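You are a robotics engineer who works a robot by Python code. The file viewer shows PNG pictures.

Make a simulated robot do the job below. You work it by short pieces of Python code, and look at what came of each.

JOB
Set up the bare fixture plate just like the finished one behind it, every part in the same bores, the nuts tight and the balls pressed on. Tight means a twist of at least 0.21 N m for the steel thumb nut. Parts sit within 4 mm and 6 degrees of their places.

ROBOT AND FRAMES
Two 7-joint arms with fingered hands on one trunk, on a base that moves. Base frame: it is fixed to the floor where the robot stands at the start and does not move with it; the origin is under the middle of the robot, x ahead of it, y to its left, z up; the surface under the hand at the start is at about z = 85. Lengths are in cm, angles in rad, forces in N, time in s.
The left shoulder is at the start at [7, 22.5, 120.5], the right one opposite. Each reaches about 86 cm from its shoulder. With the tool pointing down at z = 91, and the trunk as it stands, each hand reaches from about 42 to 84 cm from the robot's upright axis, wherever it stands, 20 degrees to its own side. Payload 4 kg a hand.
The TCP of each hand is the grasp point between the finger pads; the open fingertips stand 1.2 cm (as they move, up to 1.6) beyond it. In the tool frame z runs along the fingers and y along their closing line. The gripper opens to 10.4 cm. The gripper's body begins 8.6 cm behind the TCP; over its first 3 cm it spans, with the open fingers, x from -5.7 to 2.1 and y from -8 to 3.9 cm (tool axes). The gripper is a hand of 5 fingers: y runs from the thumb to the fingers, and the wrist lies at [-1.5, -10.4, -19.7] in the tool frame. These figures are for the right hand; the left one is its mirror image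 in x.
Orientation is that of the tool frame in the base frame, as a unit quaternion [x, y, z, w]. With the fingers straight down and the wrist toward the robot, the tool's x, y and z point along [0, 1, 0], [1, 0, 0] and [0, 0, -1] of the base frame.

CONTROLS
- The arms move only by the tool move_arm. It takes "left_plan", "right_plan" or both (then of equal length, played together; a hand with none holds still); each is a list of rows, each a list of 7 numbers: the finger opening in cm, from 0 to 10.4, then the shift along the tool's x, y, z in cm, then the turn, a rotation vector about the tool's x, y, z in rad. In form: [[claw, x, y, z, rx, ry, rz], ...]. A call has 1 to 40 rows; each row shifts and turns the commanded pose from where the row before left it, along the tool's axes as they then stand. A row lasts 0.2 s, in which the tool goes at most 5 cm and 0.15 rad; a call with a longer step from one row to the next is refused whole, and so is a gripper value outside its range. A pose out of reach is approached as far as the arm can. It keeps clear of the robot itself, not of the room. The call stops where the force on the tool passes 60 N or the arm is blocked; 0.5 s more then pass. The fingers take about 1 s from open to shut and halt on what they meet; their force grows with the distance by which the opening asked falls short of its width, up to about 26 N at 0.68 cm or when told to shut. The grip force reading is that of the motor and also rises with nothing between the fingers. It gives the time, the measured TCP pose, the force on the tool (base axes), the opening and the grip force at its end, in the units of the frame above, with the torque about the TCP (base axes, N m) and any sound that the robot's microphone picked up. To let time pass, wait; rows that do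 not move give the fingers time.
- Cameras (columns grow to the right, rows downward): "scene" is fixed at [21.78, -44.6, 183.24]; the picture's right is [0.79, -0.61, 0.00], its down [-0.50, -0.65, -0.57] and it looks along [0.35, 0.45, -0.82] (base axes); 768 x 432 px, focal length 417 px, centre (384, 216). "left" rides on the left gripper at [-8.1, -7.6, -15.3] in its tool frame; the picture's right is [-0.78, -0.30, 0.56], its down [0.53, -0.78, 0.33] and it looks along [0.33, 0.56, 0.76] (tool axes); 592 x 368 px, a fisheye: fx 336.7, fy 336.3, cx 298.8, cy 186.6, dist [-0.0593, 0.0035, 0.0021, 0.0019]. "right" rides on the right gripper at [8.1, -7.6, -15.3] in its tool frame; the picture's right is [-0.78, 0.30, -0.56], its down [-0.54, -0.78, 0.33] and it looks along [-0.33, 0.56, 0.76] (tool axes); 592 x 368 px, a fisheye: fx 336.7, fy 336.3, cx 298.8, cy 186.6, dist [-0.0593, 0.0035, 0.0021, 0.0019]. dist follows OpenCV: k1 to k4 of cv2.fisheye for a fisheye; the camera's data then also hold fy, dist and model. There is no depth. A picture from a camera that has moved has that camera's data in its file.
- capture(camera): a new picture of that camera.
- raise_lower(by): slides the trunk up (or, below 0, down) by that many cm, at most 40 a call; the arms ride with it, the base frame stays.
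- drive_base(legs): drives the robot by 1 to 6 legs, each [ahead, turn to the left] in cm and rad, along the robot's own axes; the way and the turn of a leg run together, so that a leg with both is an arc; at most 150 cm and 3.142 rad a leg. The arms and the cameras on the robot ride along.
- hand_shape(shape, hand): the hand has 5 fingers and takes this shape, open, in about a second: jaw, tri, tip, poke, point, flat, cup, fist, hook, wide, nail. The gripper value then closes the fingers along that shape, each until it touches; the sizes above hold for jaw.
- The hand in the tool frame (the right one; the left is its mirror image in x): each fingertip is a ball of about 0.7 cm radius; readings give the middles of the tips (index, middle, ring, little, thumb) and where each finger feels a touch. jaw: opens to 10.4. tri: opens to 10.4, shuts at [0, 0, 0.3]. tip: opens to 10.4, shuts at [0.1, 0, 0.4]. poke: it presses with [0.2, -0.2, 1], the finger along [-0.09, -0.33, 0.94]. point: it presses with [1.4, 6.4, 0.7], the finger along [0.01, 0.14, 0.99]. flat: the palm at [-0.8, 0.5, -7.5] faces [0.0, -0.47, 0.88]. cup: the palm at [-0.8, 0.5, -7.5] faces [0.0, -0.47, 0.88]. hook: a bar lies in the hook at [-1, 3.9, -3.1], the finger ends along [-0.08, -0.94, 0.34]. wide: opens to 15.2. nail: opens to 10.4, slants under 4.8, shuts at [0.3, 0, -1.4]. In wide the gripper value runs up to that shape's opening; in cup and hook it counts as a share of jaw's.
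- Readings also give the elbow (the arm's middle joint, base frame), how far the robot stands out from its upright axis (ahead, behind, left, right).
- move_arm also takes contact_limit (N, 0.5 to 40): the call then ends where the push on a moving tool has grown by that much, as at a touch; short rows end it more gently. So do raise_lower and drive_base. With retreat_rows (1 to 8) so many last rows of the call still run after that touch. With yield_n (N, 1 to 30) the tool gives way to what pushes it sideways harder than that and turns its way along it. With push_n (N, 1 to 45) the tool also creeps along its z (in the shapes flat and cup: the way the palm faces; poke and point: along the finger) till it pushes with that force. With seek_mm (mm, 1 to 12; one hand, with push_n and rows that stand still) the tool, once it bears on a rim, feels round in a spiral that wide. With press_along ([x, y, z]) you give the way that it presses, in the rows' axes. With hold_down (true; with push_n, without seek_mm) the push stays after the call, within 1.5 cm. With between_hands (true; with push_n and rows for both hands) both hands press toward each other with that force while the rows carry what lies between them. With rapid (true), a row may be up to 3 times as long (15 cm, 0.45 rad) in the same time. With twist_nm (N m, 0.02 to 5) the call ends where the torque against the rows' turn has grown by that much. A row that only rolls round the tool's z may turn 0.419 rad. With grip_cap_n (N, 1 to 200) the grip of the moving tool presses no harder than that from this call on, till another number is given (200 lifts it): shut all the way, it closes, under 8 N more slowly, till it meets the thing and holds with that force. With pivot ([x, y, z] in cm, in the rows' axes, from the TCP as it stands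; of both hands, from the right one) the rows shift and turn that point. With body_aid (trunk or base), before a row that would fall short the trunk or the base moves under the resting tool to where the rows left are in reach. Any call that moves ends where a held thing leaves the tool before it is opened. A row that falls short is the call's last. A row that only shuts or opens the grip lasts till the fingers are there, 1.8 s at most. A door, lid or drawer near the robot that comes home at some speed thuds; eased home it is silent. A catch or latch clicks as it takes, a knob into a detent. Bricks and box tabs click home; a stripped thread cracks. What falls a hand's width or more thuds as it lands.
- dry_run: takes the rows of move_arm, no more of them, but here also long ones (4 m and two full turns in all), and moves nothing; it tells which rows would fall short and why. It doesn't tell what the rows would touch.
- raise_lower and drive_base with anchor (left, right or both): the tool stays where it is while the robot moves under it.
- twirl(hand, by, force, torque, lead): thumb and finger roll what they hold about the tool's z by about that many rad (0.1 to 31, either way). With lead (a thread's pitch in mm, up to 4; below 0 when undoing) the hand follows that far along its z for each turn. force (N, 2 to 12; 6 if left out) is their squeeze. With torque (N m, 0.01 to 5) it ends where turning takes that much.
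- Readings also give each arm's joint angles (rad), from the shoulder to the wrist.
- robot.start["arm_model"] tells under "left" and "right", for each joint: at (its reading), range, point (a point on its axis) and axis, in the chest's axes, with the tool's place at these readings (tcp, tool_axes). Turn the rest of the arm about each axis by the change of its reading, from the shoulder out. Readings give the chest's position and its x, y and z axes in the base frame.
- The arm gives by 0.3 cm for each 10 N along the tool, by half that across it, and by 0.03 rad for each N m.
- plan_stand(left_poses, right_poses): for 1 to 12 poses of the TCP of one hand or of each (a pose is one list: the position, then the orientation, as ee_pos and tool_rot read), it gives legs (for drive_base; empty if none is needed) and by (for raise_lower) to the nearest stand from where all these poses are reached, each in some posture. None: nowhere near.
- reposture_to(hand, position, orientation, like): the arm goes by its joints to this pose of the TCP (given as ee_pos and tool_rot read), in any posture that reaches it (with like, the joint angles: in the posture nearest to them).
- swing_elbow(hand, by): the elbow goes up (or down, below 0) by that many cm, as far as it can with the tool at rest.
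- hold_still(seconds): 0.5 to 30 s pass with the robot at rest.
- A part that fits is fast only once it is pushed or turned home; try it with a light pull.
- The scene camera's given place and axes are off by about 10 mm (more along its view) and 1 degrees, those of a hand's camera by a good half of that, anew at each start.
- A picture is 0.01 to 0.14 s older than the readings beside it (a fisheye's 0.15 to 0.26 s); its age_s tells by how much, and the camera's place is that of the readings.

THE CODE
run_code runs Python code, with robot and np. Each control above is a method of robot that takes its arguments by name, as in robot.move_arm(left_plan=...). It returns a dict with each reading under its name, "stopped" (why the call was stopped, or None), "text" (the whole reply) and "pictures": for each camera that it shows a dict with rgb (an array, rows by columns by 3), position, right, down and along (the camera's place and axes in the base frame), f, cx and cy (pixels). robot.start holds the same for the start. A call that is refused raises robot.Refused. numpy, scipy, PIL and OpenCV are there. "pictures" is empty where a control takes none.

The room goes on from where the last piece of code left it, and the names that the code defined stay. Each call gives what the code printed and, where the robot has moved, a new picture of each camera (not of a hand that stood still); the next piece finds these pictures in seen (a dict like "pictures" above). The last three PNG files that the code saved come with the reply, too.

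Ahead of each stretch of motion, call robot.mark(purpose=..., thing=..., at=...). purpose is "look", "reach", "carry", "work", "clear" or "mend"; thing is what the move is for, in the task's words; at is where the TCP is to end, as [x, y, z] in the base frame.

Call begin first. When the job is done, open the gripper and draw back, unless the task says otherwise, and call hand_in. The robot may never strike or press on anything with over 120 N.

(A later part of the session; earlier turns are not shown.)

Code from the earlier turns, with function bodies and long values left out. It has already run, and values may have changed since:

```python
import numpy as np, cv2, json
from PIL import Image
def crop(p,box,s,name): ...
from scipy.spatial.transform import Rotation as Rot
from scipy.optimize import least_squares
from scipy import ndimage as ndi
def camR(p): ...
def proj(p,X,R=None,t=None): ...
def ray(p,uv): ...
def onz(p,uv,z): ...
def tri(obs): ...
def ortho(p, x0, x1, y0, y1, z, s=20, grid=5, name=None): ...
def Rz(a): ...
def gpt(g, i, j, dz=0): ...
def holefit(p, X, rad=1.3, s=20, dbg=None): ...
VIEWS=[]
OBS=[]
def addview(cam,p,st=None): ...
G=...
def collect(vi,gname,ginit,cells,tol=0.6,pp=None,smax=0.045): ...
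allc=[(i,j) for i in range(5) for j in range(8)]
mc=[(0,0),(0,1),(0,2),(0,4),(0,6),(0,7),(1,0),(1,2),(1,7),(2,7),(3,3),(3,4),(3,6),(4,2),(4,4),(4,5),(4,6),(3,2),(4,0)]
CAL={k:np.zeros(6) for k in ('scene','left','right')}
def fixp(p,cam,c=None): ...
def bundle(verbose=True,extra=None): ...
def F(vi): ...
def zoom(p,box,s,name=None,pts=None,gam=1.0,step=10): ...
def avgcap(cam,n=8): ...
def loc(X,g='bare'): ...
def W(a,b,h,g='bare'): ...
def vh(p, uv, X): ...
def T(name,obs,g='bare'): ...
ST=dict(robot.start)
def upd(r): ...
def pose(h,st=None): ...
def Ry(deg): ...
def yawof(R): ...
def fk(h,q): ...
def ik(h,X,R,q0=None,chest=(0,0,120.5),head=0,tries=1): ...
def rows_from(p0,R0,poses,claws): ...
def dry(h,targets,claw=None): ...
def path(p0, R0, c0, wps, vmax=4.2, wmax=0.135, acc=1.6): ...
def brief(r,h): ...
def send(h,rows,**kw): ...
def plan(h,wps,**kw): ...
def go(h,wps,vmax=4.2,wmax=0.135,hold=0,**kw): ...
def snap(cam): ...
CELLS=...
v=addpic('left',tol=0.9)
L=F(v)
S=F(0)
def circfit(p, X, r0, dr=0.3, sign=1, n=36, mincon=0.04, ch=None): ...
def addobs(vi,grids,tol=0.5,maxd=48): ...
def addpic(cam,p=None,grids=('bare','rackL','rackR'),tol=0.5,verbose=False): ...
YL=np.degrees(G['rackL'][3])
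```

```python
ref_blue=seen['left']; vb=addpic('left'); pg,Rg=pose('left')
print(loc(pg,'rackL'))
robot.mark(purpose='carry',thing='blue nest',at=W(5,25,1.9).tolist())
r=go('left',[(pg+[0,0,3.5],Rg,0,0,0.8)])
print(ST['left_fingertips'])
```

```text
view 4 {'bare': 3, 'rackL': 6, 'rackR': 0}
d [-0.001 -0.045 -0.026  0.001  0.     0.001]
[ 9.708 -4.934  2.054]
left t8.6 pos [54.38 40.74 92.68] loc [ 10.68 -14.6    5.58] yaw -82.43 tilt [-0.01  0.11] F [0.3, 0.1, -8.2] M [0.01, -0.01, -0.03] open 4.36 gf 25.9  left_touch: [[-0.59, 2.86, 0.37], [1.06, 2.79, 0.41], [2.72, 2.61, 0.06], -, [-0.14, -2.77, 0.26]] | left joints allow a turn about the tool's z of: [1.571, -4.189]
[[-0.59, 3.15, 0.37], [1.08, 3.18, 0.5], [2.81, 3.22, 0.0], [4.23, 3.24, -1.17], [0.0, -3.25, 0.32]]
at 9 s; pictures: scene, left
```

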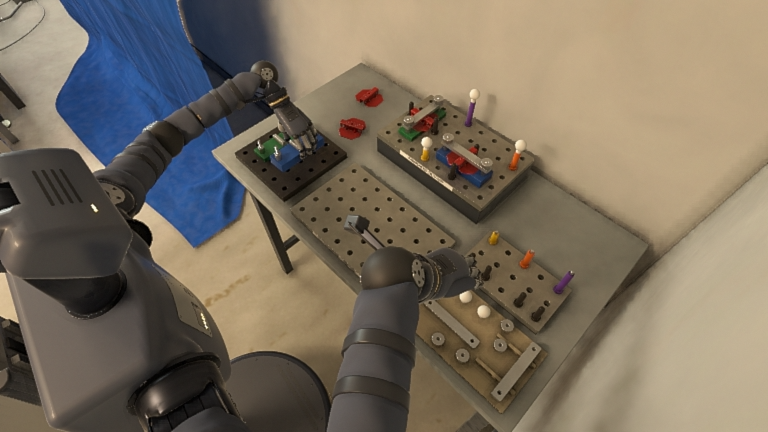

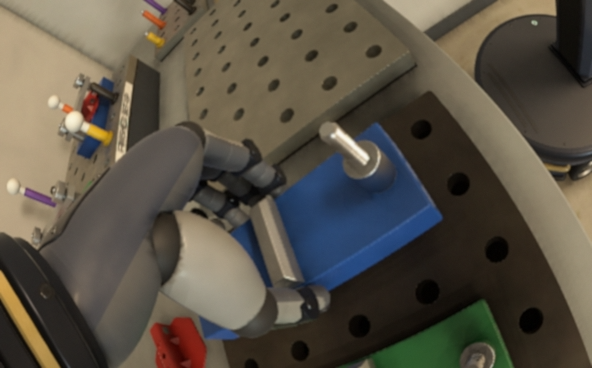

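```python
def seg(a,b,n=None):
    a=np.array(a,float);b=np.array(b,float); n=n or max(3,int(np.linalg.norm(b-a)*3)); t=np.linspace(0,1,n)[:,None]
    return a+(b-a)*t,np.tile((b-a)/np.linalg.norm(b-a),(n,1))
def arc(c,r,a0=0,a1=360,n=16):
    an=np.radians(np.linspace(a0,a1,n,endpoint=(a1-a0<360))); return np.array(c,float)+r*np.c_[np.cos(an),np.sin(an),0*an],np.c_[-np.sin(an),np.cos(an),0*an]
def cyl(c,r,z0,z1,cam,n=6):
    d=np.array(cam[:2])-np.array(c[:2]); D=np.linalg.norm(d); a=np.arctan2(d[1],d[0]); b=np.arccos(min(r/D,.99)); o=[]
    for s in (1,-1):
        e=np.array(c[:2])+r*np.array([np.cos(a+s*b),np.sin(a+s*b)]); o.append(seg([*e,z0],[*e,z1],n))
    return cat(o)
def sph(c,r,cam,n=28):
    d=np.array(cam)-np.array(c); D=np.linalg.norm(d); d/=D; u=np.cross(d,[0,0,1.]); u/=np.linalg.norm(u); v=np.cross(d,u); an=np.arange(n)*2*np.pi/n
    rr=r*np.sqrt(1-(r/D)**2); return np.array(c)+d*r*r/D+rr*(np.outer(np.cos(an),u)+np.outer(np.sin(an),v)),-np.outer(np.sin(an),u)+np.outer(np.cos(an),v)
def cat(l): return np.vstack([e[0] for e in l]),np.vstack([e[1] for e in l])
def edgefit(ps,model,R0,t0,m0=(),sig=(.3,.3,.3,.03,.03,.03),msig=None,rng=(5,3,2,1.5),show=None,thr=3,mask=None,quiet=False):
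    # model(m,cam_in_object,k) -> points,tangents in object axes; pose = (R0*exp(x[3:6]), t0+R0@x[:3])
    m0=np.array(m0,float); msig=np.full(len(m0),.2) if msig is None else np.array(msig); x=np.r_[np.zeros(6),m0]; sg=np.r_[sig,msig]
    def pts(x,k):
        R=R0@Rot.from_rotvec(x[3:6]).as_matrix(); t=t0+R0@x[:3]; P,Tn=model(x[6:],R.T@(ps[k]['position']-t),k); return P@R.T+t,Tn@R.T
    ims=[[ndi.spline_filter((p['rgb'][...,c].astype(float)+4)**0.6*9,3) for c in range(3)] for p in ps]
    for w in rng:
        M=[]
        for k,p in enumerate(ps):
            P,Tn=pts(x,k); uv=proj(p,P); tv=proj(p,P+.02*Tn)-uv; tv/=np.linalg.norm(tv,axis=1)[:,None]+1e-12; nv=np.c_[-tv[:,1],tv[:,0]]
            wk=w*(0.6 if p.get('model')!='fisheye' and w>2 else 1)
            s=np.arange(-wk-1,wk+1.01,.125); Q=uv[:,None]+nv[:,None]*s[None,:,None]; g=0
            for c in range(3):
                a=sum(ndi.map_coordinates(ims[k][c],[(Q+o*tv[:,None])[...,1],(Q+o*tv[:,None])[...,0]],order=3,prefilter=False,mode='nearest') for o in (-1,0,1))/3
                g=g+(8*ndi.gaussian_filter1d(a,4,axis=1,order=1,mode='nearest'))**2
            g=np.sqrt(g/3); ii=(g*np.exp(-.5*(s/(wk*1.2))**2)).argmax(1); 
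            for _ in range(6):
                lo=np.clip(ii-1,0,len(s)-1);hi=np.clip(ii+1,0,len(s)-1); ar=np.arange(len(ii)); ii=np.where(g[ar,lo]>g[ar,ii],lo,np.where(g[ar,hi]>g[ar,ii],hi,ii))
            H,Wd=p['rgb'].shape[:2]; ok=(g[ar,ii]>thr)&(np.abs(s[ii])<=wk)&(uv[:,0]>1)&(uv[:,0]<Wd-2)&(uv[:,1]>1)&(uv[:,1]<H-2)
            if mask is not None: ok&=mask(k,uv)
            M.append((ok,uv+nv*s[ii][:,None],nv))
        def res(x): return np.concatenate([(((proj(ps[k],pts(x,k)[0])-M[k][1])*M[k][2]).sum(1))[M[k][0]]/0.4 for k in range(len(ps))])
        def full(x):
            r=res(x); c=max(1,w/2); return np.r_[np.sign(r)*c*np.sqrt(np.log1p((r/c)**2)),(x-np.r_[np.zeros(6),m0])/sg]
        so=least_squares(full,x,x_scale=sg); x=so.x
    sd=np.sqrt(np.diag(np.linalg.inv(so.jac.T@so.jac))); r=res(x)*.4
    if not quiet: print('fit dx',x[:3],'deg',np.degrees(x[3:6]),'m',x[6:],'| sd',sd[:3],np.degrees(sd[3:6]),'n',[int(m[0].sum()) for m in M],'med px %.2f'%np.median(np.abs(r)))
    if show:
        out=[]
        for k,p in enumerate(ps):
            P=pts(x,k)[0]; uv=proj(p,P); H,Wd=p['rgb'].shape[:2]; a=np.clip(uv.min(0)-15,0,[Wd-20,H-20]); b=np.clip(uv.max(0)+15,20,[Wd,H]); s=min(750/(b-a)[0],700/(b-a)[1])
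            im=zoom(p,(*a,*b),s,pts=P[M[k][0]],gam=.75,step=20); out.append(np.pad(im,((0,720-im.shape[0]),(0,5),(0,0))))
        Image.fromarray(np.hstack(out)).save(show)
    return R0@Rot.from_rotvec(x[3:6]).as_matrix(),t0+R0@x[:3],x[6:]
def nestmodel(m,cam,k,skip=True):
    l,w,h,st,cz=m; E=[]   # half length, half width, height, stud top, collar top; x along the nest
    for sy in (1,-1):
        for a,b in (((-l+.3,-1.6),),((4.6,l-.3),)) if False else (((-l+.3,-1.6)),((1.6,l-.3))):
            E.append(seg([a,sy*w,h],[b,sy*w,h]))
            if sy*cam[1]>w: E.append(seg([a,sy*w,0],[b,sy*w,0],18))
            E[-1-int(sy*cam[1]>w)]=seg([a,sy*w,h],[b,sy*w,h],18)
    for sx in (1,-1):
        E.append(seg([sx*l,-w+.3,h],[sx*l,w-.3,h],14))
        if sx*cam[0]>l+1: E.append(seg([sx*l,-w+.3,0],[sx*l,w-.3,0],14))
        E.append(cyl([sx*6.6,0],0.4,cz+1,st-.4,cam,8)); E.append(arc([sx*6.6,0,cz],0.9,n=16))
    return cat(E)
Rn=Rz(G['rackL'][3]); tn=W(10,-5,0,'rackL')
R1,t1,mB=edgefit([F(3),F(4),F(0)],nestmodel,Rn,tn,[8,2.7,3,7.9,5],sig=(.05,.05,.005,.001,.001,.005),show='a.png')
```

```text
fit dx [-0.002  0.017  0.003] deg [-0.075  0.026  0.074] m [8.107 2.808 2.713 7.9   4.851] | sd [0.007 0.006 0.005] [0.051 0.047 0.045] n [149, 122, 207] med px 0.26
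at 9 s; pictures: none, as the robot has not moved
```

View /workdir/runs/start0/a.png

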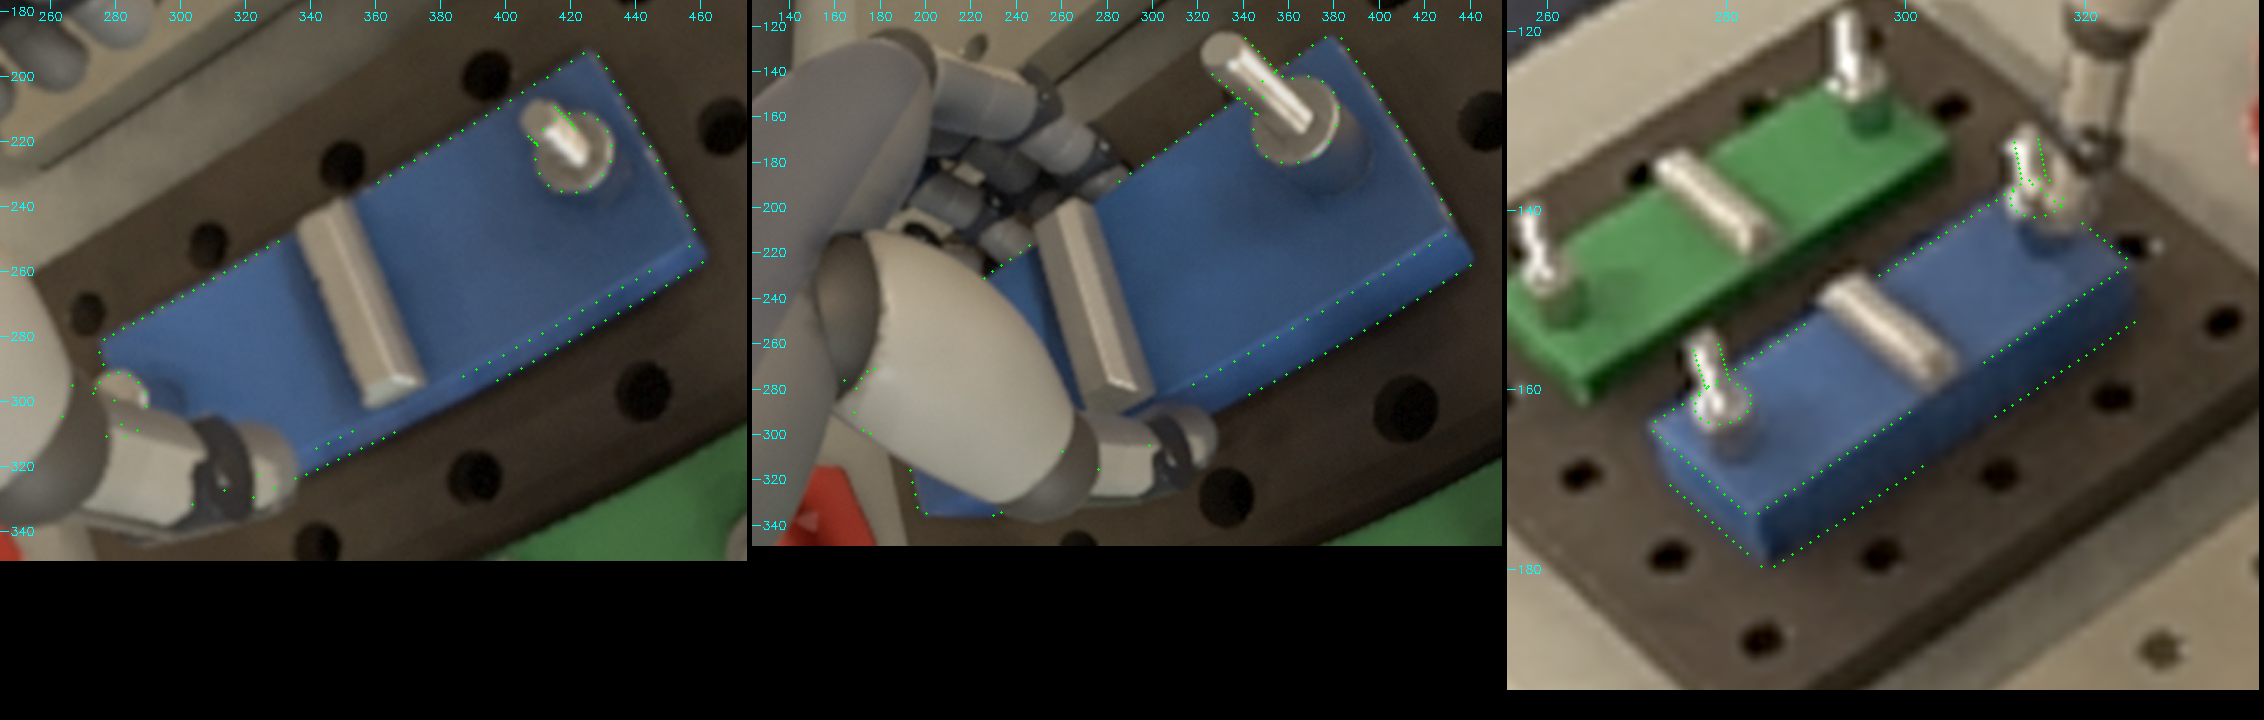

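```python
def FS(p=None): return fixp(seen['scene'] if p is None else p,'scene')
v5=addpic('left'); p,R=pose('left')
nm=lambda mm:(lambda m,cam,k:nestmodel(mm,cam,k))
Rg0=Rg.T@R1; tg0=Rg.T@(t1-pg)
R2,t2,_=edgefit([F(v5),FS()],nm(mB),R@Rg0,p+R@tg0,show='a.png',rng=(6,4,2,1.5))
HOLD={'left':(R.T@R2,R.T@(t2-p))}
print(HOLD['left'][1],tg0)
def toolfor(h,Ro,to):
    Rh,th=HOLD[h]; R=Ro@Rh.T; return to-R@th,R
Rt=Rz(G['bare'][3]+np.pi/2)
pT,RT=toolfor('left',Rt,W(5,25,2.6))
r=go('left',[(p+[0,0,3],R,0,2),(pT+[0,0,3],RT,0,3),(pT,RT,0,0,1.5)],vmax=3.8,wmax=0.12)
```

```text
view 5 {'bare': 7, 'rackL': 7, 'rackR': 0}
d [ 0.001  0.008  0.05  -0.     0.     0.002]
fit dx [-0.041 -0.135 -0.029] deg [-0.389  1.146  1.61 ] m [] | sd [0.009 0.008 0.012] [0.112 0.087 0.051] n [134, 201] med px 0.34
[0.244 0.057 2.079] [ 0.285 -0.078  2.051]
left t13.4 pos [54.09  0.35 91.86] loc [ 5.11 25.4   4.75] yaw 5.68 tilt [-0.94  1.01] F [0.3, 0.0, -7.8] M [-0.04, -0.02, 0.02] open 4.37 gf 26.4  left_touch: [[-0.6, 2.8, 0.46], [1.24, 2.82, 0.52], [2.7, 2.72, 0.06], -, [0.02, -2.85, 0.32]] | left joints allow a turn about the tool's z of: [3.84, -1.92]
at 13 s; pictures: scene, left, a.png
```

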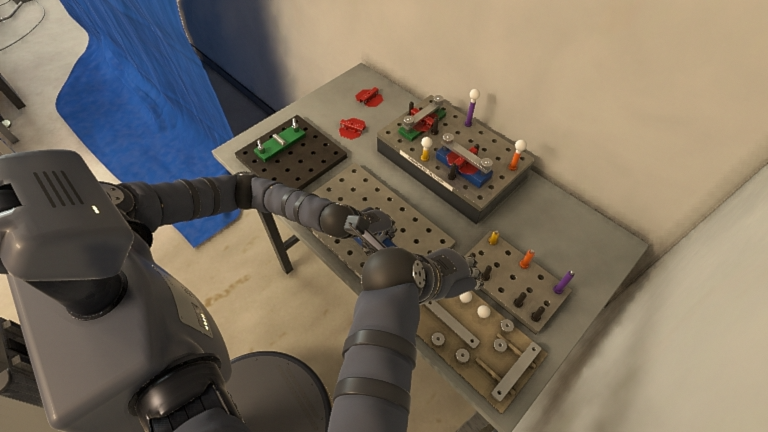

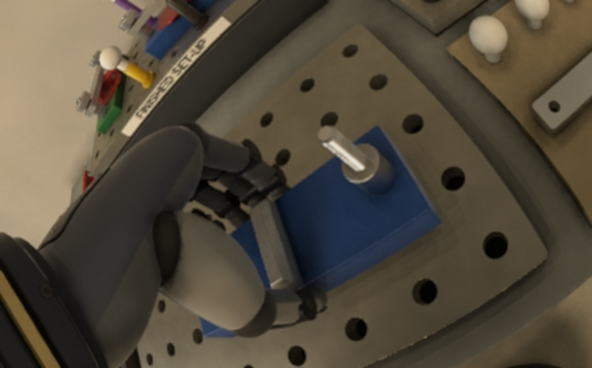

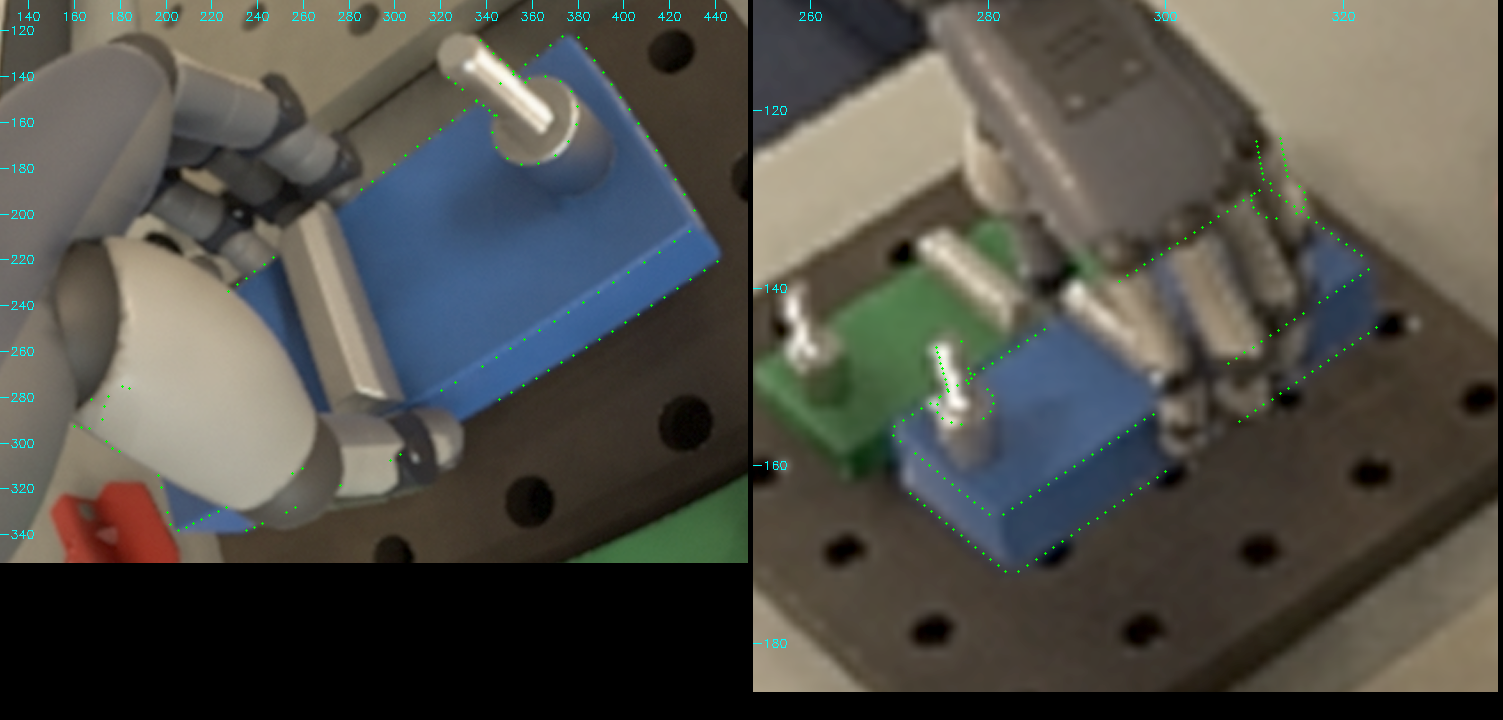

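```python
v6=addpic('left',verbose=True); p,R=pose('left')
R2,t2,_=edgefit([F(v6)],nm(mB),R@HOLD['left'][0],p+R@HOLD['left'][1],sig=(.2,.2,.1,.02,.02,.02),show='a.png',rng=(4,3,2,1.5))
Rt=Rz(G['bare'][3]+np.pi/2)
print(loc(t2),np.degrees(Rot.from_matrix(Rt.T@R2).as_rotvec()))
print(R.T@(t2-p),HOLD['left'][1])
```

```text
view 6 {'bare': 11, 'rackL': 0, 'rackR': 0}
view 0 scene 51 rms px 0.08 
view 1 right 32 rms px 0.09 [ 0.002 -0.003  0.    -0.     0.     0.   ]
view 2 left 30 rms px 0.09 [ 0.05   0.084  0.072 -0.002  0.001  0.   ]
view 3 left 23 rms px 0.09 [-0.027  0.014 -0.022  0.    -0.    -0.005]
view 4 left 9 rms px 0.11 [ 0.01  -0.054 -0.031  0.    -0.    -0.   ]
view 5 left 14 rms px 0.09 [ 0.007  0.014  0.085 -0.     0.001  0.001]
view 6 left 11 rms px 0.10 [-0.027 -0.042 -0.038  0.001 -0.001  0.   ]
scene [-0.533 -0.481  0.603 -0.004  0.004  0.002] [0.392 0.336 0.366 0.002 0.003 0.003]
left [ 0.453  0.175 -0.063  0.003 -0.002  0.008] [0.266 0.198 0.338 0.002 0.002 0.003]
right [ 0.299 -0.624  0.088 -0.005  0.007  0.001] [0.294 0.209 0.376 0.003 0.003 0.003]
bare [45.575 24.893 87.156] 7.35 [0.059 0.121 0.443 0.004]
model [79.851 29.371 93.116] 7.38 [0.095 0.073 0.459 0.004]
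rackL [45.342 34.458 87.183] 7.33 [0.076 0.122 0.443 0.004]
rackR [ 70.603 -16.759  87.213] 7.31 [0.172 0.062 0.452 0.005]
d [-0.027 -0.042 -0.038  0.001 -0.001  0.   ]
Traceback (most recent call last):
  File "code18", line 3, in <module>
    R2,t2,_=edgefit([F(v6)],nm(mB),R@HOLD['left'][0],p+R@HOLD['left'][1],sig=(.2,.2,.1,.02,.02,.02),show='a.png',rng=(4,3,2,1.5))
            ~~~~~~~^^^^^^^^^^^^^^^^^^^^^^^^^^^^^^^^^^^^^^^^^^^^^^^^^^^^^^^^^^^^^^^^^^^^^^^^^^^^^^^^^^^^^^^^^^^^^^^^^^^^^^^^^^^^^^
  File "code16", line 40, in edgefit
    so=least_squares(full,x,x_scale=sg); x=so.x
  File "code16", line 39, in full
    r=res(x); c=max(1,w/2); return np.r_[np.sign(r)*c*np.sqrt(np.log1p((r/c)**2)),(x-np.r_[np.zeros(6),m0])/sg]
  File "code16", line 37, in res
    def res(x): return np.concatenate([(((proj(ps[k],pts(x,k)[0])-M[k][1])*M[k][2]).sum(1))[M[k][0]]/0.4 for k in range(len(ps))])
                                          ~~~~~~~~~~~~~~~~~~~~~~~^~~~~~~~
ValueError: operands could not be broadcast together with shapes (214,2) (200,2)
at 13 s; pictures: none, as the robot has not moved
```

```python
def edgefit(ps,model,R0,t0,m0=(),sig=(.3,.3,.3,.03,.03,.03),msig=None,rng=(5,3,2,1.5),show=None,thr=3,mask=None,quiet=False):
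    m0=np.array(m0,float); msig=np.full(len(m0),.2) if msig is None else np.array(msig); x=np.r_[np.zeros(6),m0]; sg=np.r_[sig,msig]
    cams=[None]*len(ps)
    def RT(x): return R0@Rot.from_rotvec(x[3:6]).as_matrix(),t0+R0@x[:3]
    def pts(x,k):
        R,t=RT(x); P,Tn=model(x[6:],cams[k],k); return P@R.T+t,Tn@R.T
    ims=[[ndi.spline_filter((p['rgb'][...,c].astype(float)+4)**0.6*9,3) for c in range(3)] for p in ps]
    for w in rng:
        M=[]
        for k,p in enumerate(ps):
            R,t=RT(x); cams[k]=R.T@(p['position']-t)
            P,Tn=pts(x,k); uv=proj(p,P); tv=proj(p,P+.02*Tn)-uv; tv/=np.linalg.norm(tv,axis=1)[:,None]+1e-12; nv=np.c_[-tv[:,1],tv[:,0]]
            wk=max(1.2,w*0.4) if p.get('model')!='fisheye' else w
            s=np.arange(-wk-1,wk+1.01,.125); Q=uv[:,None]+nv[:,None]*s[None,:,None]; g=0
            for c in range(3):
                a=sum(ndi.map_coordinates(ims[k][c],[(Q+o*tv[:,None])[...,1],(Q+o*tv[:,None])[...,0]],order=3,prefilter=False,mode='nearest') for o in (-1,0,1))/3
                g=g+(8*ndi.gaussian_filter1d(a,4,axis=1,order=1,mode='nearest'))**2
            g=np.sqrt(g/3); ii=(g*np.exp(-.5*(s/(wk*1.2))**2)).argmax(1); ar=np.arange(len(ii))
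            for _ in range(8):
                lo=np.clip(ii-1,0,len(s)-1);hi=np.clip(ii+1,0,len(s)-1); ii=np.where(g[ar,lo]>g[ar,ii],lo,np.where(g[ar,hi]>g[ar,ii],hi,ii))
            H,Wd=p['rgb'].shape[:2]; ok=(g[ar,ii]>thr)&(np.abs(s[ii])<=wk)&(uv[:,0]>1)&(uv[:,0]<Wd-2)&(uv[:,1]>1)&(uv[:,1]<H-2)
            if mask is not None: ok&=mask(k,uv)
            M.append((ok,uv+nv*s[ii][:,None],nv))
        def res(x): return np.concatenate([(((proj(ps[k],pts(x,k)[0])-M[k][1])*M[k][2]).sum(1))[M[k][0]]/0.4 for k in range(len(ps))])
        def full(x):
            r=res(x); c=max(1,w/2); return np.r_[np.sign(r)*c*np.sqrt(np.log1p((r/c)**2)),(x-np.r_[np.zeros(6),m0])/sg]
        so=least_squares(full,x,x_scale=sg); x=so.x
    sd=np.sqrt(np.diag(np.linalg.inv(so.jac.T@so.jac))); r=res(x)*.4
    if not quiet: print('fit dx',x[:3],'deg',np.degrees(x[3:6]),'m',x[6:],'| sd',sd[:3],np.degrees(sd[3:6]),'n',[int(m[0].sum()) for m in M],'med px %.2f'%np.median(np.abs(r)))
    if show:
        out=[]; wmax=min(900,1500/len(ps))
        for k,p in enumerate(ps):
            P=pts(x,k)[0]; uv=proj(p,P); H,Wd=p['rgb'].shape[:2]; mg=25 if p.get('model')=='fisheye' else 10; a=np.clip(uv.min(0)-mg,0,[Wd-20,H-20]).astype(int); b=np.clip(uv.max(0)+mg,20,[Wd,H]).astype(int); s=min(wmax/(b-a)[0],600/(b-a)[1])
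            im=zoom(p,(*a,*b),s,pts=P[M[k][0]] if M[k][0].any() else None,gam=.75,step=20); out.append(np.pad(im,((0,605-im.shape[0]),(0,5),(0,0))))
        Image.fromarray(np.hstack(out)).save(show)
    R,t=RT(x); return R,t,x[6:]
def bundle(verbose=True):
    gn=list(G); cn=list(CAL)
    byv={}
    for o in OBS: byv.setdefault(o[0],[]).append(o)
    hv=[n for n,v in enumerate(VIEWS) if v['cam']!='scene' and n in byv]
    x0=np.r_[np.concatenate([CAL[c] for c in cn]),np.concatenate([G[g] for g in gn]),np.concatenate([VIEWS[v].get('d',np.zeros(6)) for v in hv])]
    dat={vi:(np.array([gn.index(o[1]) for o in os]),np.array([[5.*o[2],-5.*o[3]] for o in os]),np.array([o[4] for o in os])) for vi,os in byv.items()}
    o0=18+4*len(gn)
    def un(x): return {c:x[6*n:6*n+6] for n,c in enumerate(cn)},{c:x[18+4*n:22+4*n] for n,c in enumerate(gn)},{v:x[o0+6*n:o0+6*n+6] for n,v in enumerate(hv)}
    def res(x,rep=False):
        C,g,D=un(x); r=[]; GG=x[18:o0].reshape(-1,4)
        for vi,(gi,ab,uv) in dat.items():
            v=VIEWS[vi]; q=fixp(v['p'],v['cam'],C[v['cam']]+D.get(vi,0)); gg=GG[gi]; c,s=np.cos(gg[:,3]),np.sin(gg[:,3])
            e=proj(q,np.c_[gg[:,0]+c*ab[:,0]-s*ab[:,1],gg[:,1]+s*ab[:,0]+c*ab[:,1],gg[:,2]])-uv
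            if rep: print('view',vi,v['cam'],len(uv),'rms px %.2f'%np.sqrt((e**2).mean()), D.get(vi,''))
            r.append(e.ravel()/0.2)
        for v in hv: r.append(D[v]/np.array([.06,.06,.06,.0025,.0025,.0025]))
        r.append(C['scene']/np.array([.7,.7,1.2,.012,.012,.012]))
        for c in ('left','right'): r.append(C[c]/np.array([.4,.4,.7,.007,.007,.007]))
        r.append([(g['bare'][2]-g['rackR'][2])/0.05,(g['bare'][2]-g['rackL'][2])/0.05,(g['bare'][2]-ZP[0])/ZP[1]])
        return np.concatenate(r)
    n=len(res(x0)); sp=np.zeros((n,len(x0))); sp[:,:o0]=1; k=0
    for vi,(gi,ab,uv) in dat.items():
        if vi in hv: j=o0+6*hv.index(vi); sp[k:k+2*len(uv),j:j+6]=1
        k+=2*len(uv)
    for m in range(len(hv)): sp[k:k+6,o0+6*m:o0+6*m+6]=1; k+=6
    def jac(x):
        r0=res(x); J=np.zeros((n,len(x))); e=1e-6
        for j in range(o0): y=x.copy(); y[j]+=e; J[:,j]=(res(y)-r0)/e
        for d in range(6):
            y=x.copy(); y[o0+d::6]+=e; dr=(res(y)-r0)/e; J[:,o0+d::6]=dr[:,None]*sp[:,o0+d::6]
        return J
    s=least_squares(res,x0,jac=jac,loss='soft_l1',x_scale='jac',max_nfev=30,ftol=1e-6)
    C,g,D=un(s.x)
    for c in cn: CAL[c]=C[c].copy()
    for c in gn: G[c]=g[c].copy()
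    for v in hv: VIEWS[v]['d']=D[v].copy()
    if verbose:
        res(s.x,True); sd=np.sqrt(np.diag(np.linalg.pinv(s.jac.T@s.jac)))
        for n,c in enumerate(cn): print(c,CAL[c],sd[6*n:6*n+6])
        for n,c in enumerate(gn): print(c,G[c][:3],np.degrees(G[c][3]).round(2),sd[18+4*n:22+4*n])
ZP=[87.0,0.4]
bundle()
R2,t2,_=edgefit([F(v6)],nm(mB),R@HOLD['left'][0],p+R@HOLD['left'][1],sig=(.2,.2,.1,.02,.02,.02),show='a.png',rng=(4,3,2,1.5))
Rt=Rz(G['bare'][3]+np.pi/2)
print(loc(t2),np.degrees(Rot.from_matrix(Rt.T@R2).as_rotvec()))
print(R.T@(t2-p),HOLD['left'][1])
```

```text
view 0 scene 51 rms px 0.08 
view 1 right 32 rms px 0.09 [ 0.006 -0.008  0.002 -0.     0.001 -0.   ]
view 2 left 30 rms px 0.09 [ 0.035  0.079  0.091 -0.003  0.001  0.001]
view 3 left 23 rms px 0.08 [-0.037  0.033 -0.029  0.001 -0.    -0.005]
view 4 left 9 rms px 0.11 [ 0.021 -0.057 -0.042  0.001 -0.    -0.   ]
view 5 left 14 rms px 0.09 [ 0.004  0.002  0.075 -0.     0.001  0.002]
view 6 left 11 rms px 0.09 [-0.015 -0.041 -0.046  0.001 -0.002  0.001]
scene [-0.377 -0.518  0.696 -0.005  0.003  0.   ] [0.364 0.266 0.258 0.002 0.003 0.003]
left [ 0.55   0.167  0.028  0.002 -0.002  0.006] [0.192 0.17  0.237 0.003 0.002 0.003]
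right [ 0.32  -0.61   0.245 -0.004  0.005 -0.001] [0.24  0.178 0.282 0.004 0.003 0.004]
bare [45.55  24.853 87.05 ] 7.45 [0.065 0.122 0.304 0.004]
model [79.846 29.409 92.939] 7.48 [0.09  0.076 0.318 0.004]
rackL [45.304 34.419 87.069] 7.42 [0.078 0.123 0.305 0.004]
rackR [ 70.668 -16.751  87.058] 7.43 [0.168 0.07  0.308 0.004]
fit dx [ 0.064  0.08  -0.298] deg [ 3.009  0.057 -1.189] m [] | sd [0.006 0.011 0.018] [0.121 0.074 0.052] n [127] med px 0.21
[ 5.244 25.057  2.438] [ 3.264  0.239 -1.333]
[ 0.3   -0.021  2.379] [0.244 0.057 2.079]
at 13 s; pictures: a.png
```

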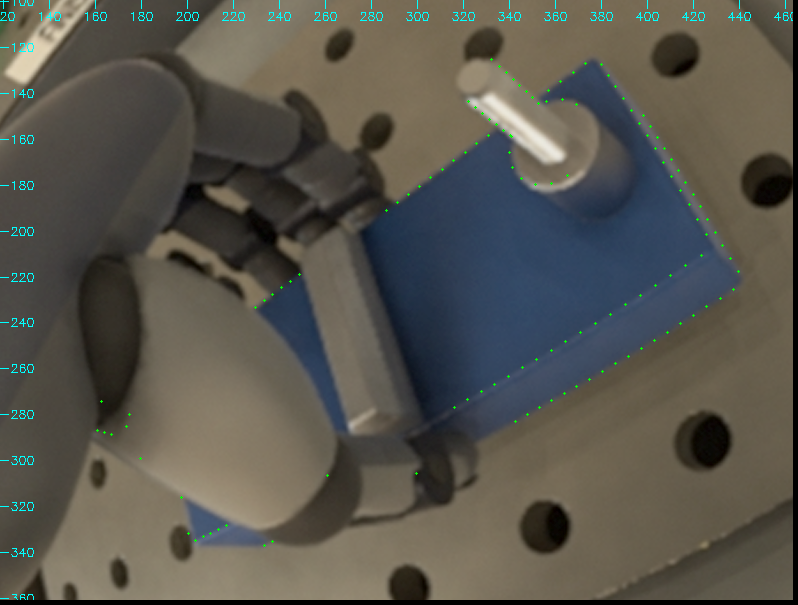

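```python
pr=snap('right'); pl=snap('left')
a=zoom(VIEWS[5]['p'],(180,100,460,368),2.6,gam=.7,step=20); b=zoom(pl,(180,100,460,368),2.6,gam=.7,step=20)
Image.fromarray(np.hstack([a,b])).save('b.png')
Image.fromarray(np.hstack([zoom(pr,(0,0,240,260),3,gam=.7,step=20)[:720],zoom(seen['scene'],(320,180,440,300),6,gam=.7,step=20)])).save('c.png')
print(np.abs(pl['rgb'].astype(int)-seen['left']['rgb']).mean())
```

```text
4.854873555620839
at 13 s; pictures: b.png, c.png
```

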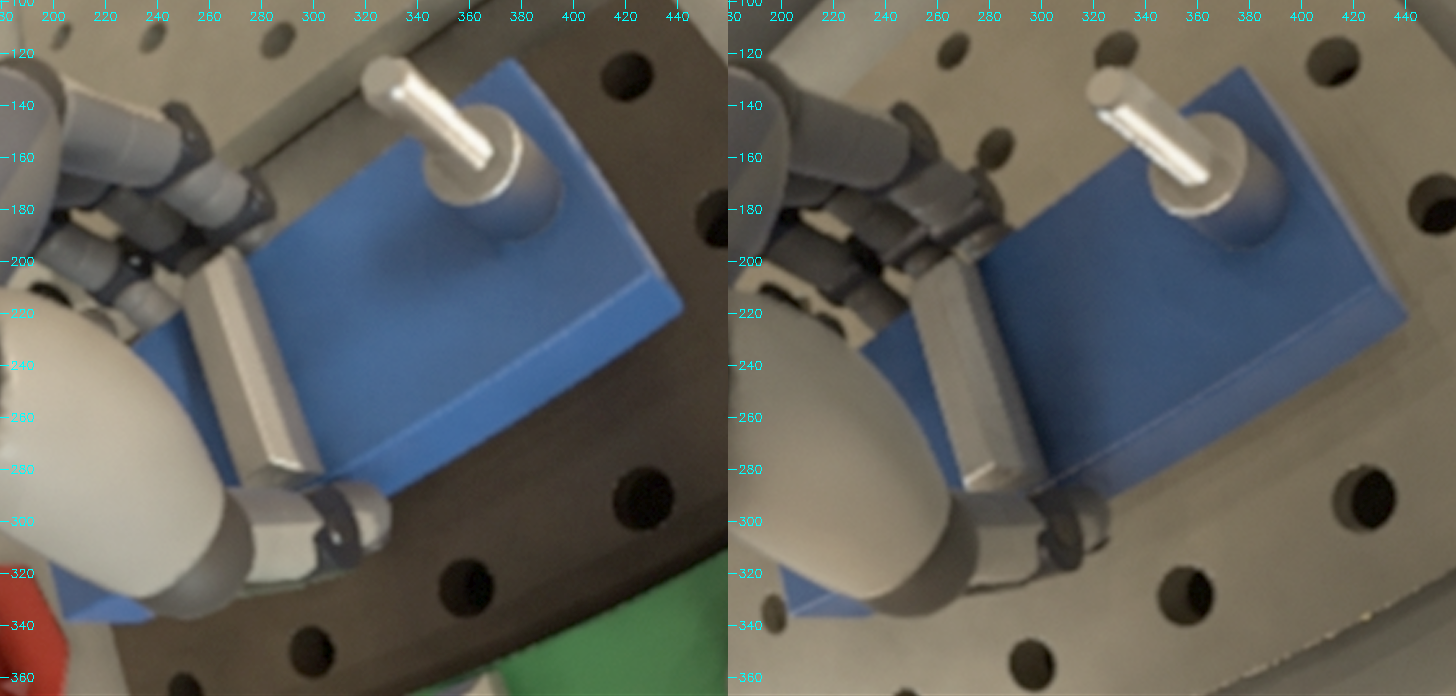

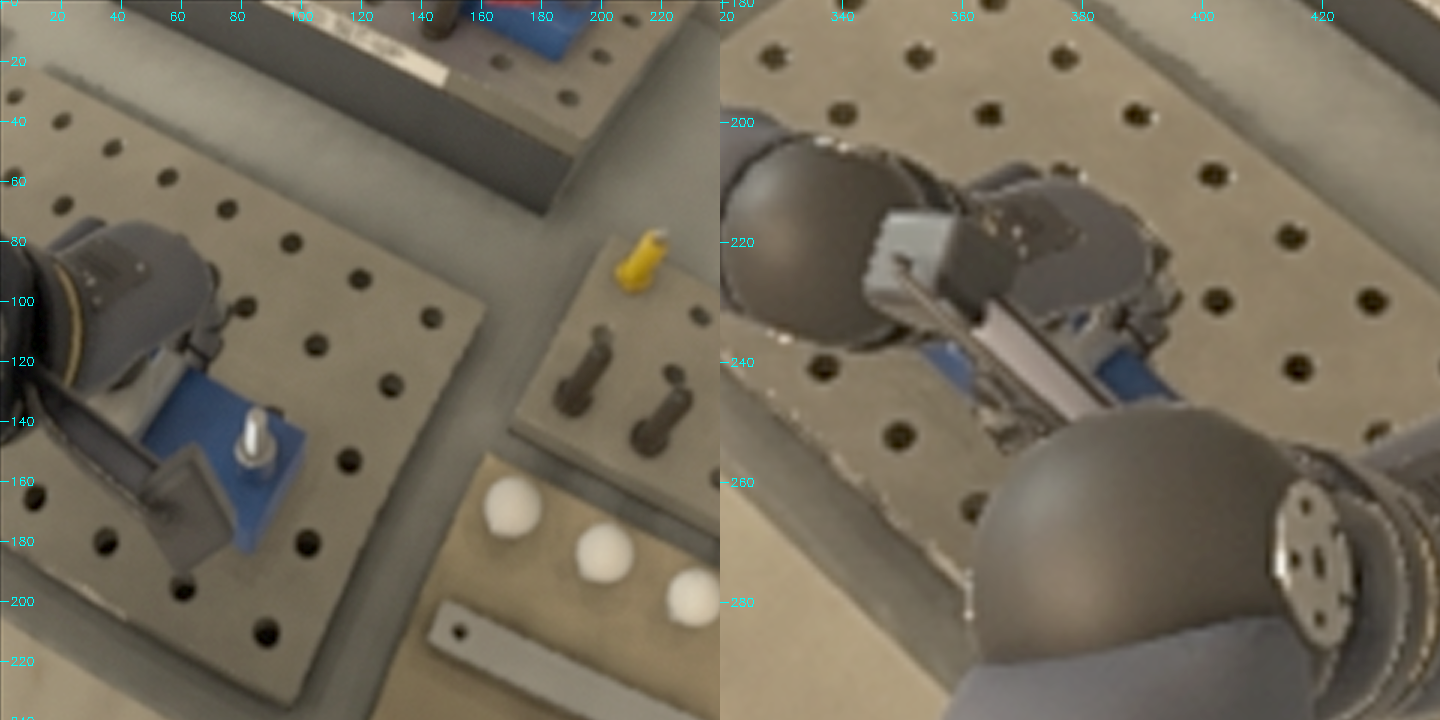

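```python
def nestmodel2(m,cam,k):
    l,w,h,st,cz,rw,rh,rl=m; E=[]
    for sy in (1,-1):
        for a,b in ((-l+.3,-1.6),(1.6,l-.3)):
            E.append(seg([a,sy*w,h],[b,sy*w,h],18))
            if sy*cam[1]>3: E.append(seg([a,sy*w,0],[b,sy*w,0],18))
    for sx in (1,-1):
        E.append(seg([sx*l,-w+.3,h],[sx*l,w-.3,h],14))
        if sx*cam[0]>10: E.append(seg([sx*l,-w+.3,0],[sx*l,w-.3,0],14))
        E.append(cyl([sx*6.6,0],0.4,cz+1,st-.4,cam,8)); E.append(arc([sx*6.6,0,cz],0.9,n=16)); E.append(arc([sx*6.6,0,st],0.4,n=12))
        E.append(seg([sx*rw,-rl+.3,h+.03],[sx*rw,rl-.3,h+.03],14))
    E.append(seg([0,-rl+.3,h+rh],[0,rl-.3,h+rh],14))
    return cat(E)
Rn=Rz(G['rackL'][3]); tn=W(10,-5,0,'rackL')
_,_,mB=edgefit([F(3),F(4),F(0)],nestmodel2,Rn,tn,[8.1,2.8,2.75,7.9,4.85,.85,.85,2.7],sig=(.02,.02,.005,.001,.001,.002),show='b.png')
nm=lambda mm:(lambda m,cam,k:nestmodel2(mm,cam,k))
v7=addpic('left',pl); v8=addpic('right',pr)
R2,t2,_=edgefit([F(v7),F(v8)],nm(mB),R2,t2,sig=(.2,.2,.2,.03,.03,.03),show='a.png',rng=(3,2,1.5))
Rt=Rz(G['bare'][3]+np.pi/2)
print(loc(t2),np.degrees(Rot.from_matrix(Rt.T@R2).as_rotvec()))
```

```text
fit dx [0.001 0.01  0.004] deg [-0.098  0.045  0.032] m [8.115 2.811 2.716 7.67  4.843 0.698 0.706 2.7  ] | sd [0.006 0.005 0.005] [0.049 0.045 0.039] n [189, 158, 236] med px 0.27
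view 7 {'bare': 11, 'rackL': 0, 'rackR': 0}
d [-0.015 -0.023 -0.032  0.001 -0.002  0.001]
view 8 {'bare': 0, 'rackL': 0, 'rackR': 0}
d None
fit dx [ 0.03  -0.002 -0.031] deg [-0.117 -0.148  0.063] m [] | sd [0.008 0.008 0.012] [0.086 0.074 0.053] n [143, 176] med px 0.38
[ 5.259 25.033  2.408] [ 3.146  0.091 -1.266]
at 13 s; pictures: b.png, a.png
```

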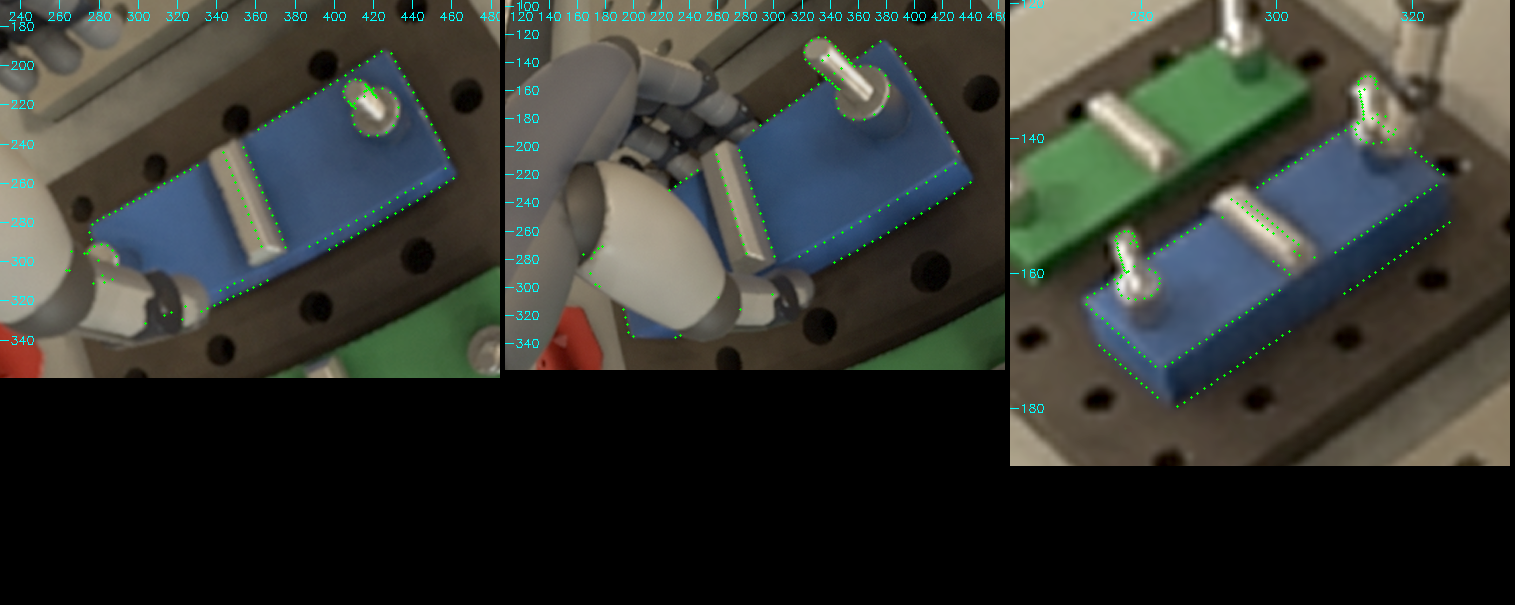

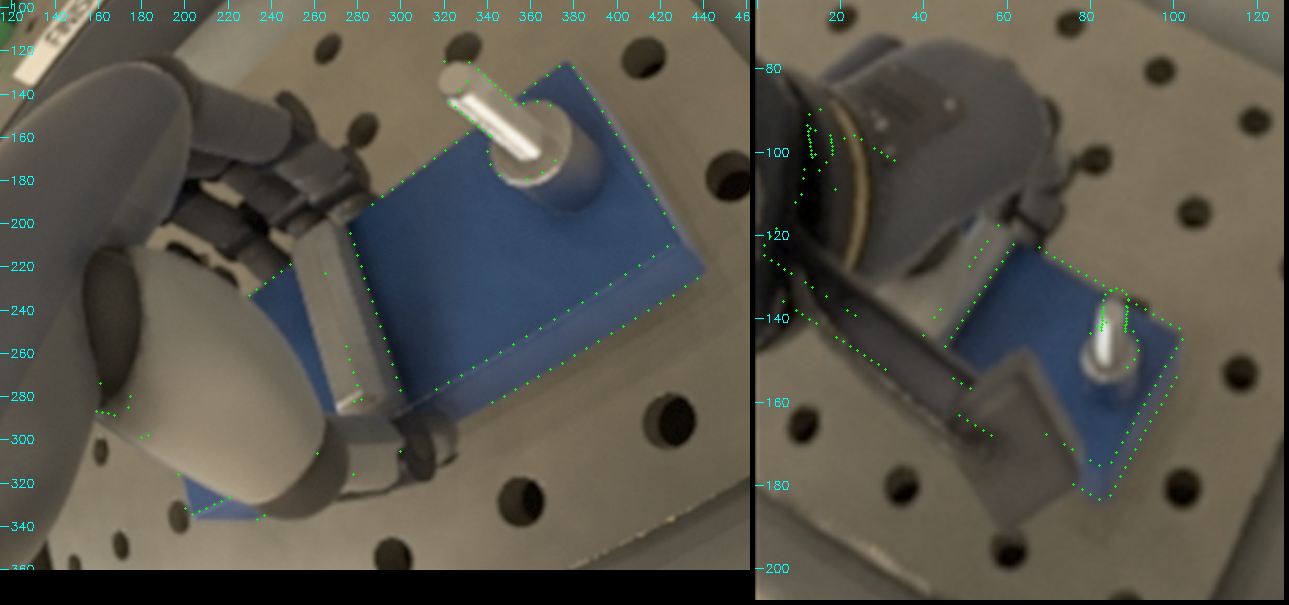

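```python
p,R=pose('left')
R2b=Rt@Rot.from_rotvec(np.radians([2.7,0.1,-1.27])).as_matrix()
HOLD['left']=(R.T@R2b,R.T@(t2-p))
pA,RA=toolfor('left',Rt,W(5,25,2.1)); pB,RB=toolfor('left',Rt,W(5,25,-0.3))
r=go('left',[(pA,RA,0,0,0.4),(pB,RB,0,0,0.4)],contact_limit=14)
p,R=pose('left'); print(loc(p+R@HOLD['left'][1]))
```

```text
left t16.0 pos [53.66  0.41 89.35] loc [ 4.88 25.29  2.3 ] yaw 7.03 tilt [1.69 1.57] F [2.4, 0.1, -5.0] M [-0.04, 0.04, -0.06] open 4.39 gf 26.0  left_touch: [[-0.6, 2.79, 0.42], [1.05, 2.82, 0.41], [2.7, 2.75, 0.01], -, [0.02, -2.82, 0.25]] | left joints allow a turn about the tool's z of: [4.014, -1.745]
[ 4.945 24.909 -0.101]
at 16 s; pictures: scene, left
```

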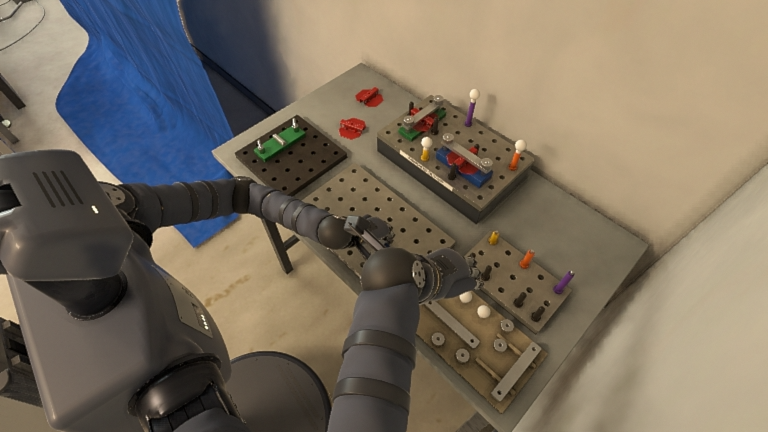

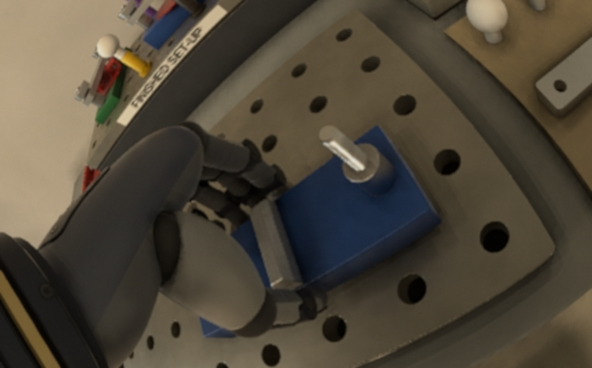

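```python
robot.mark(purpose='work',thing='blue nest',at=W(5,25,1.9).tolist())
r=send('left',[[0,0,0,0.2,0,0,0]]*5,contact_limit=16)
pl=snap('left'); v9=addpic('left',pl)
R2,t2,_=edgefit([F(v9)],nm(mB),Rt,W(5,25,0),sig=(.2,.2,.2,.03,.03,.03),show='a.png',rng=(3,2,1.5))
print(loc(t2))
```

```text
left t17.3 pos [53.59  0.33 89.03] loc [ 4.8  25.36  1.98] yaw 7.04 tilt [1.71 1.24] F [2.6, 2.0, 10.5] M [-0.01, 0.3, -0.04] open 4.47 gf 25.7  left_touch: [[-0.63, 2.86, 0.36], [1.13, 2.79, 0.43], [2.7, 2.84, -0.04], [4.24, 2.71, -0.86], [0.08, -2.79, 0.31]] | left joints allow a turn about the tool's z of: [4.014, -0.524]
view 9 {'bare': 11, 'rackL': 0, 'rackR': 0}
d [-0.008  0.16   0.    -0.002 -0.001  0.002]
fit dx [ 0.156 -0.105 -0.234] deg [ 0.335 -1.21   0.651] m [] | sd [0.009 0.009 0.012] [0.102 0.077 0.055] n [145] med px 0.23
[ 5.105 24.844 -0.234]
at 17 s; pictures: scene, a.png
```

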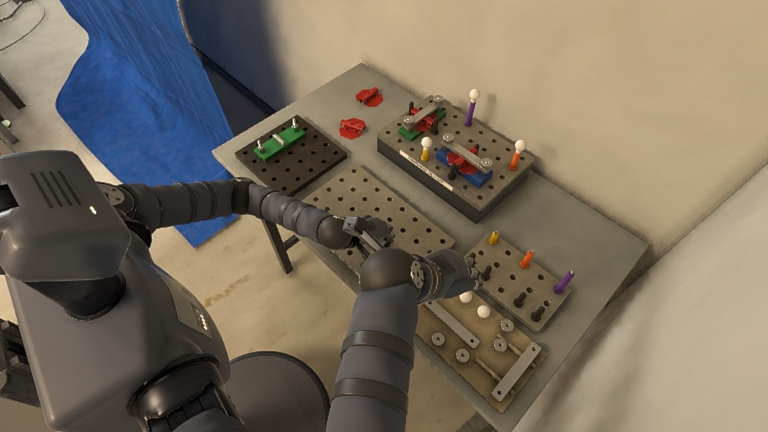

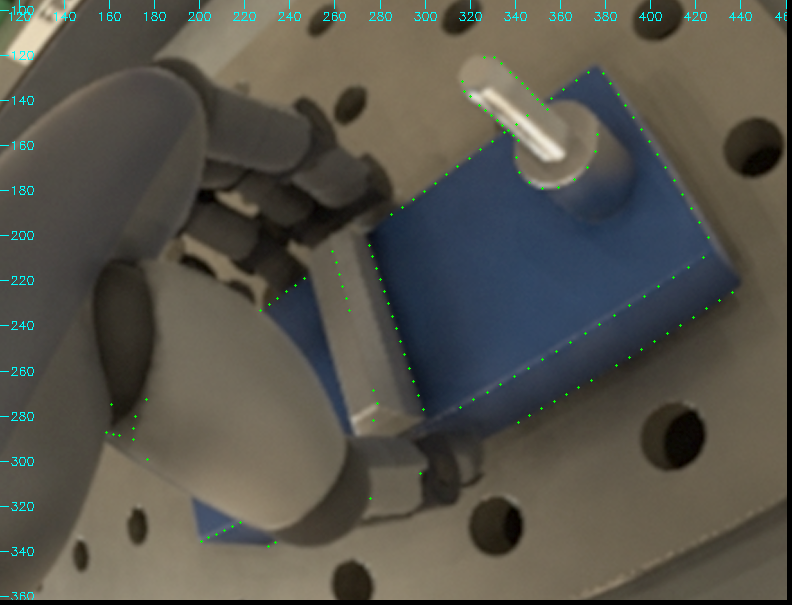

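```python
OBS[:]=[o for o in OBS if o[0]!=v9]; bundle(False)
_,_,mG=edgefit([F(3),F(0),FS()],nestmodel2,Rz(G['rackL'][3]),W(10,-15,0,'rackL'),[8.1,2.8,1.5,6.4,3.6,.7,.8,2.7],sig=(.02,.02,.005,.001,.001,.002),show='b.png')
YL=np.degrees(G['rackL'][3]); p,R=pose('left')
robot.mark(purpose='clear',thing='blue nest',at=(p+[0,0,9]).tolist())
send('left',[[7.4,0,0,0,0,0,0]])
robot.mark(purpose='reach',thing='green nest',at=W(9.4,-15,1.3,'rackL').tolist())
r=go('left',[(p+[0,0,10.5],R,7.4,4),(W(9.3,-15,11,'rackL'),Ry(YL-90),7.4,4),(W(9.3,-15,3.0,'rackL'),Ry(YL-90),7.4,0,3)])
```

```text
fit dx [-0.041  0.018  0.   ] deg [ 0.01  -0.052  0.1  ] m [ 8.037  2.857  1.516  6.185  3.712  0.527 -0.127  2.7  ] | sd [0.009 0.009 0.005] [0.054 0.051 0.061] n [89, 240, 250] med px 0.20
left t20.7 pos [53.8   0.37 89.19] loc [ 5.02 25.35  2.14] yaw 7.04 tilt [1.95 1.34] F [0.8, -0.1, -0.1] M [0.0, -0.04, -0.03] open 7.54 gf 0.1  left joints allow a turn about the tool's z of: [4.014, -0.524]
left t25.0 pos [52.4  50.59 89.24] loc [ 10.14 -24.63   2.19] yaw -82.43 tilt [0.1  0.24] F [-0.3, -0.4, 0.3] M [0.01, -0.03, -0.01] open 7.53 gf 0.0  left joints allow a turn about the tool's z of: [0.524, -4.887]
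at 25 s; pictures: scene, left, b.png
```

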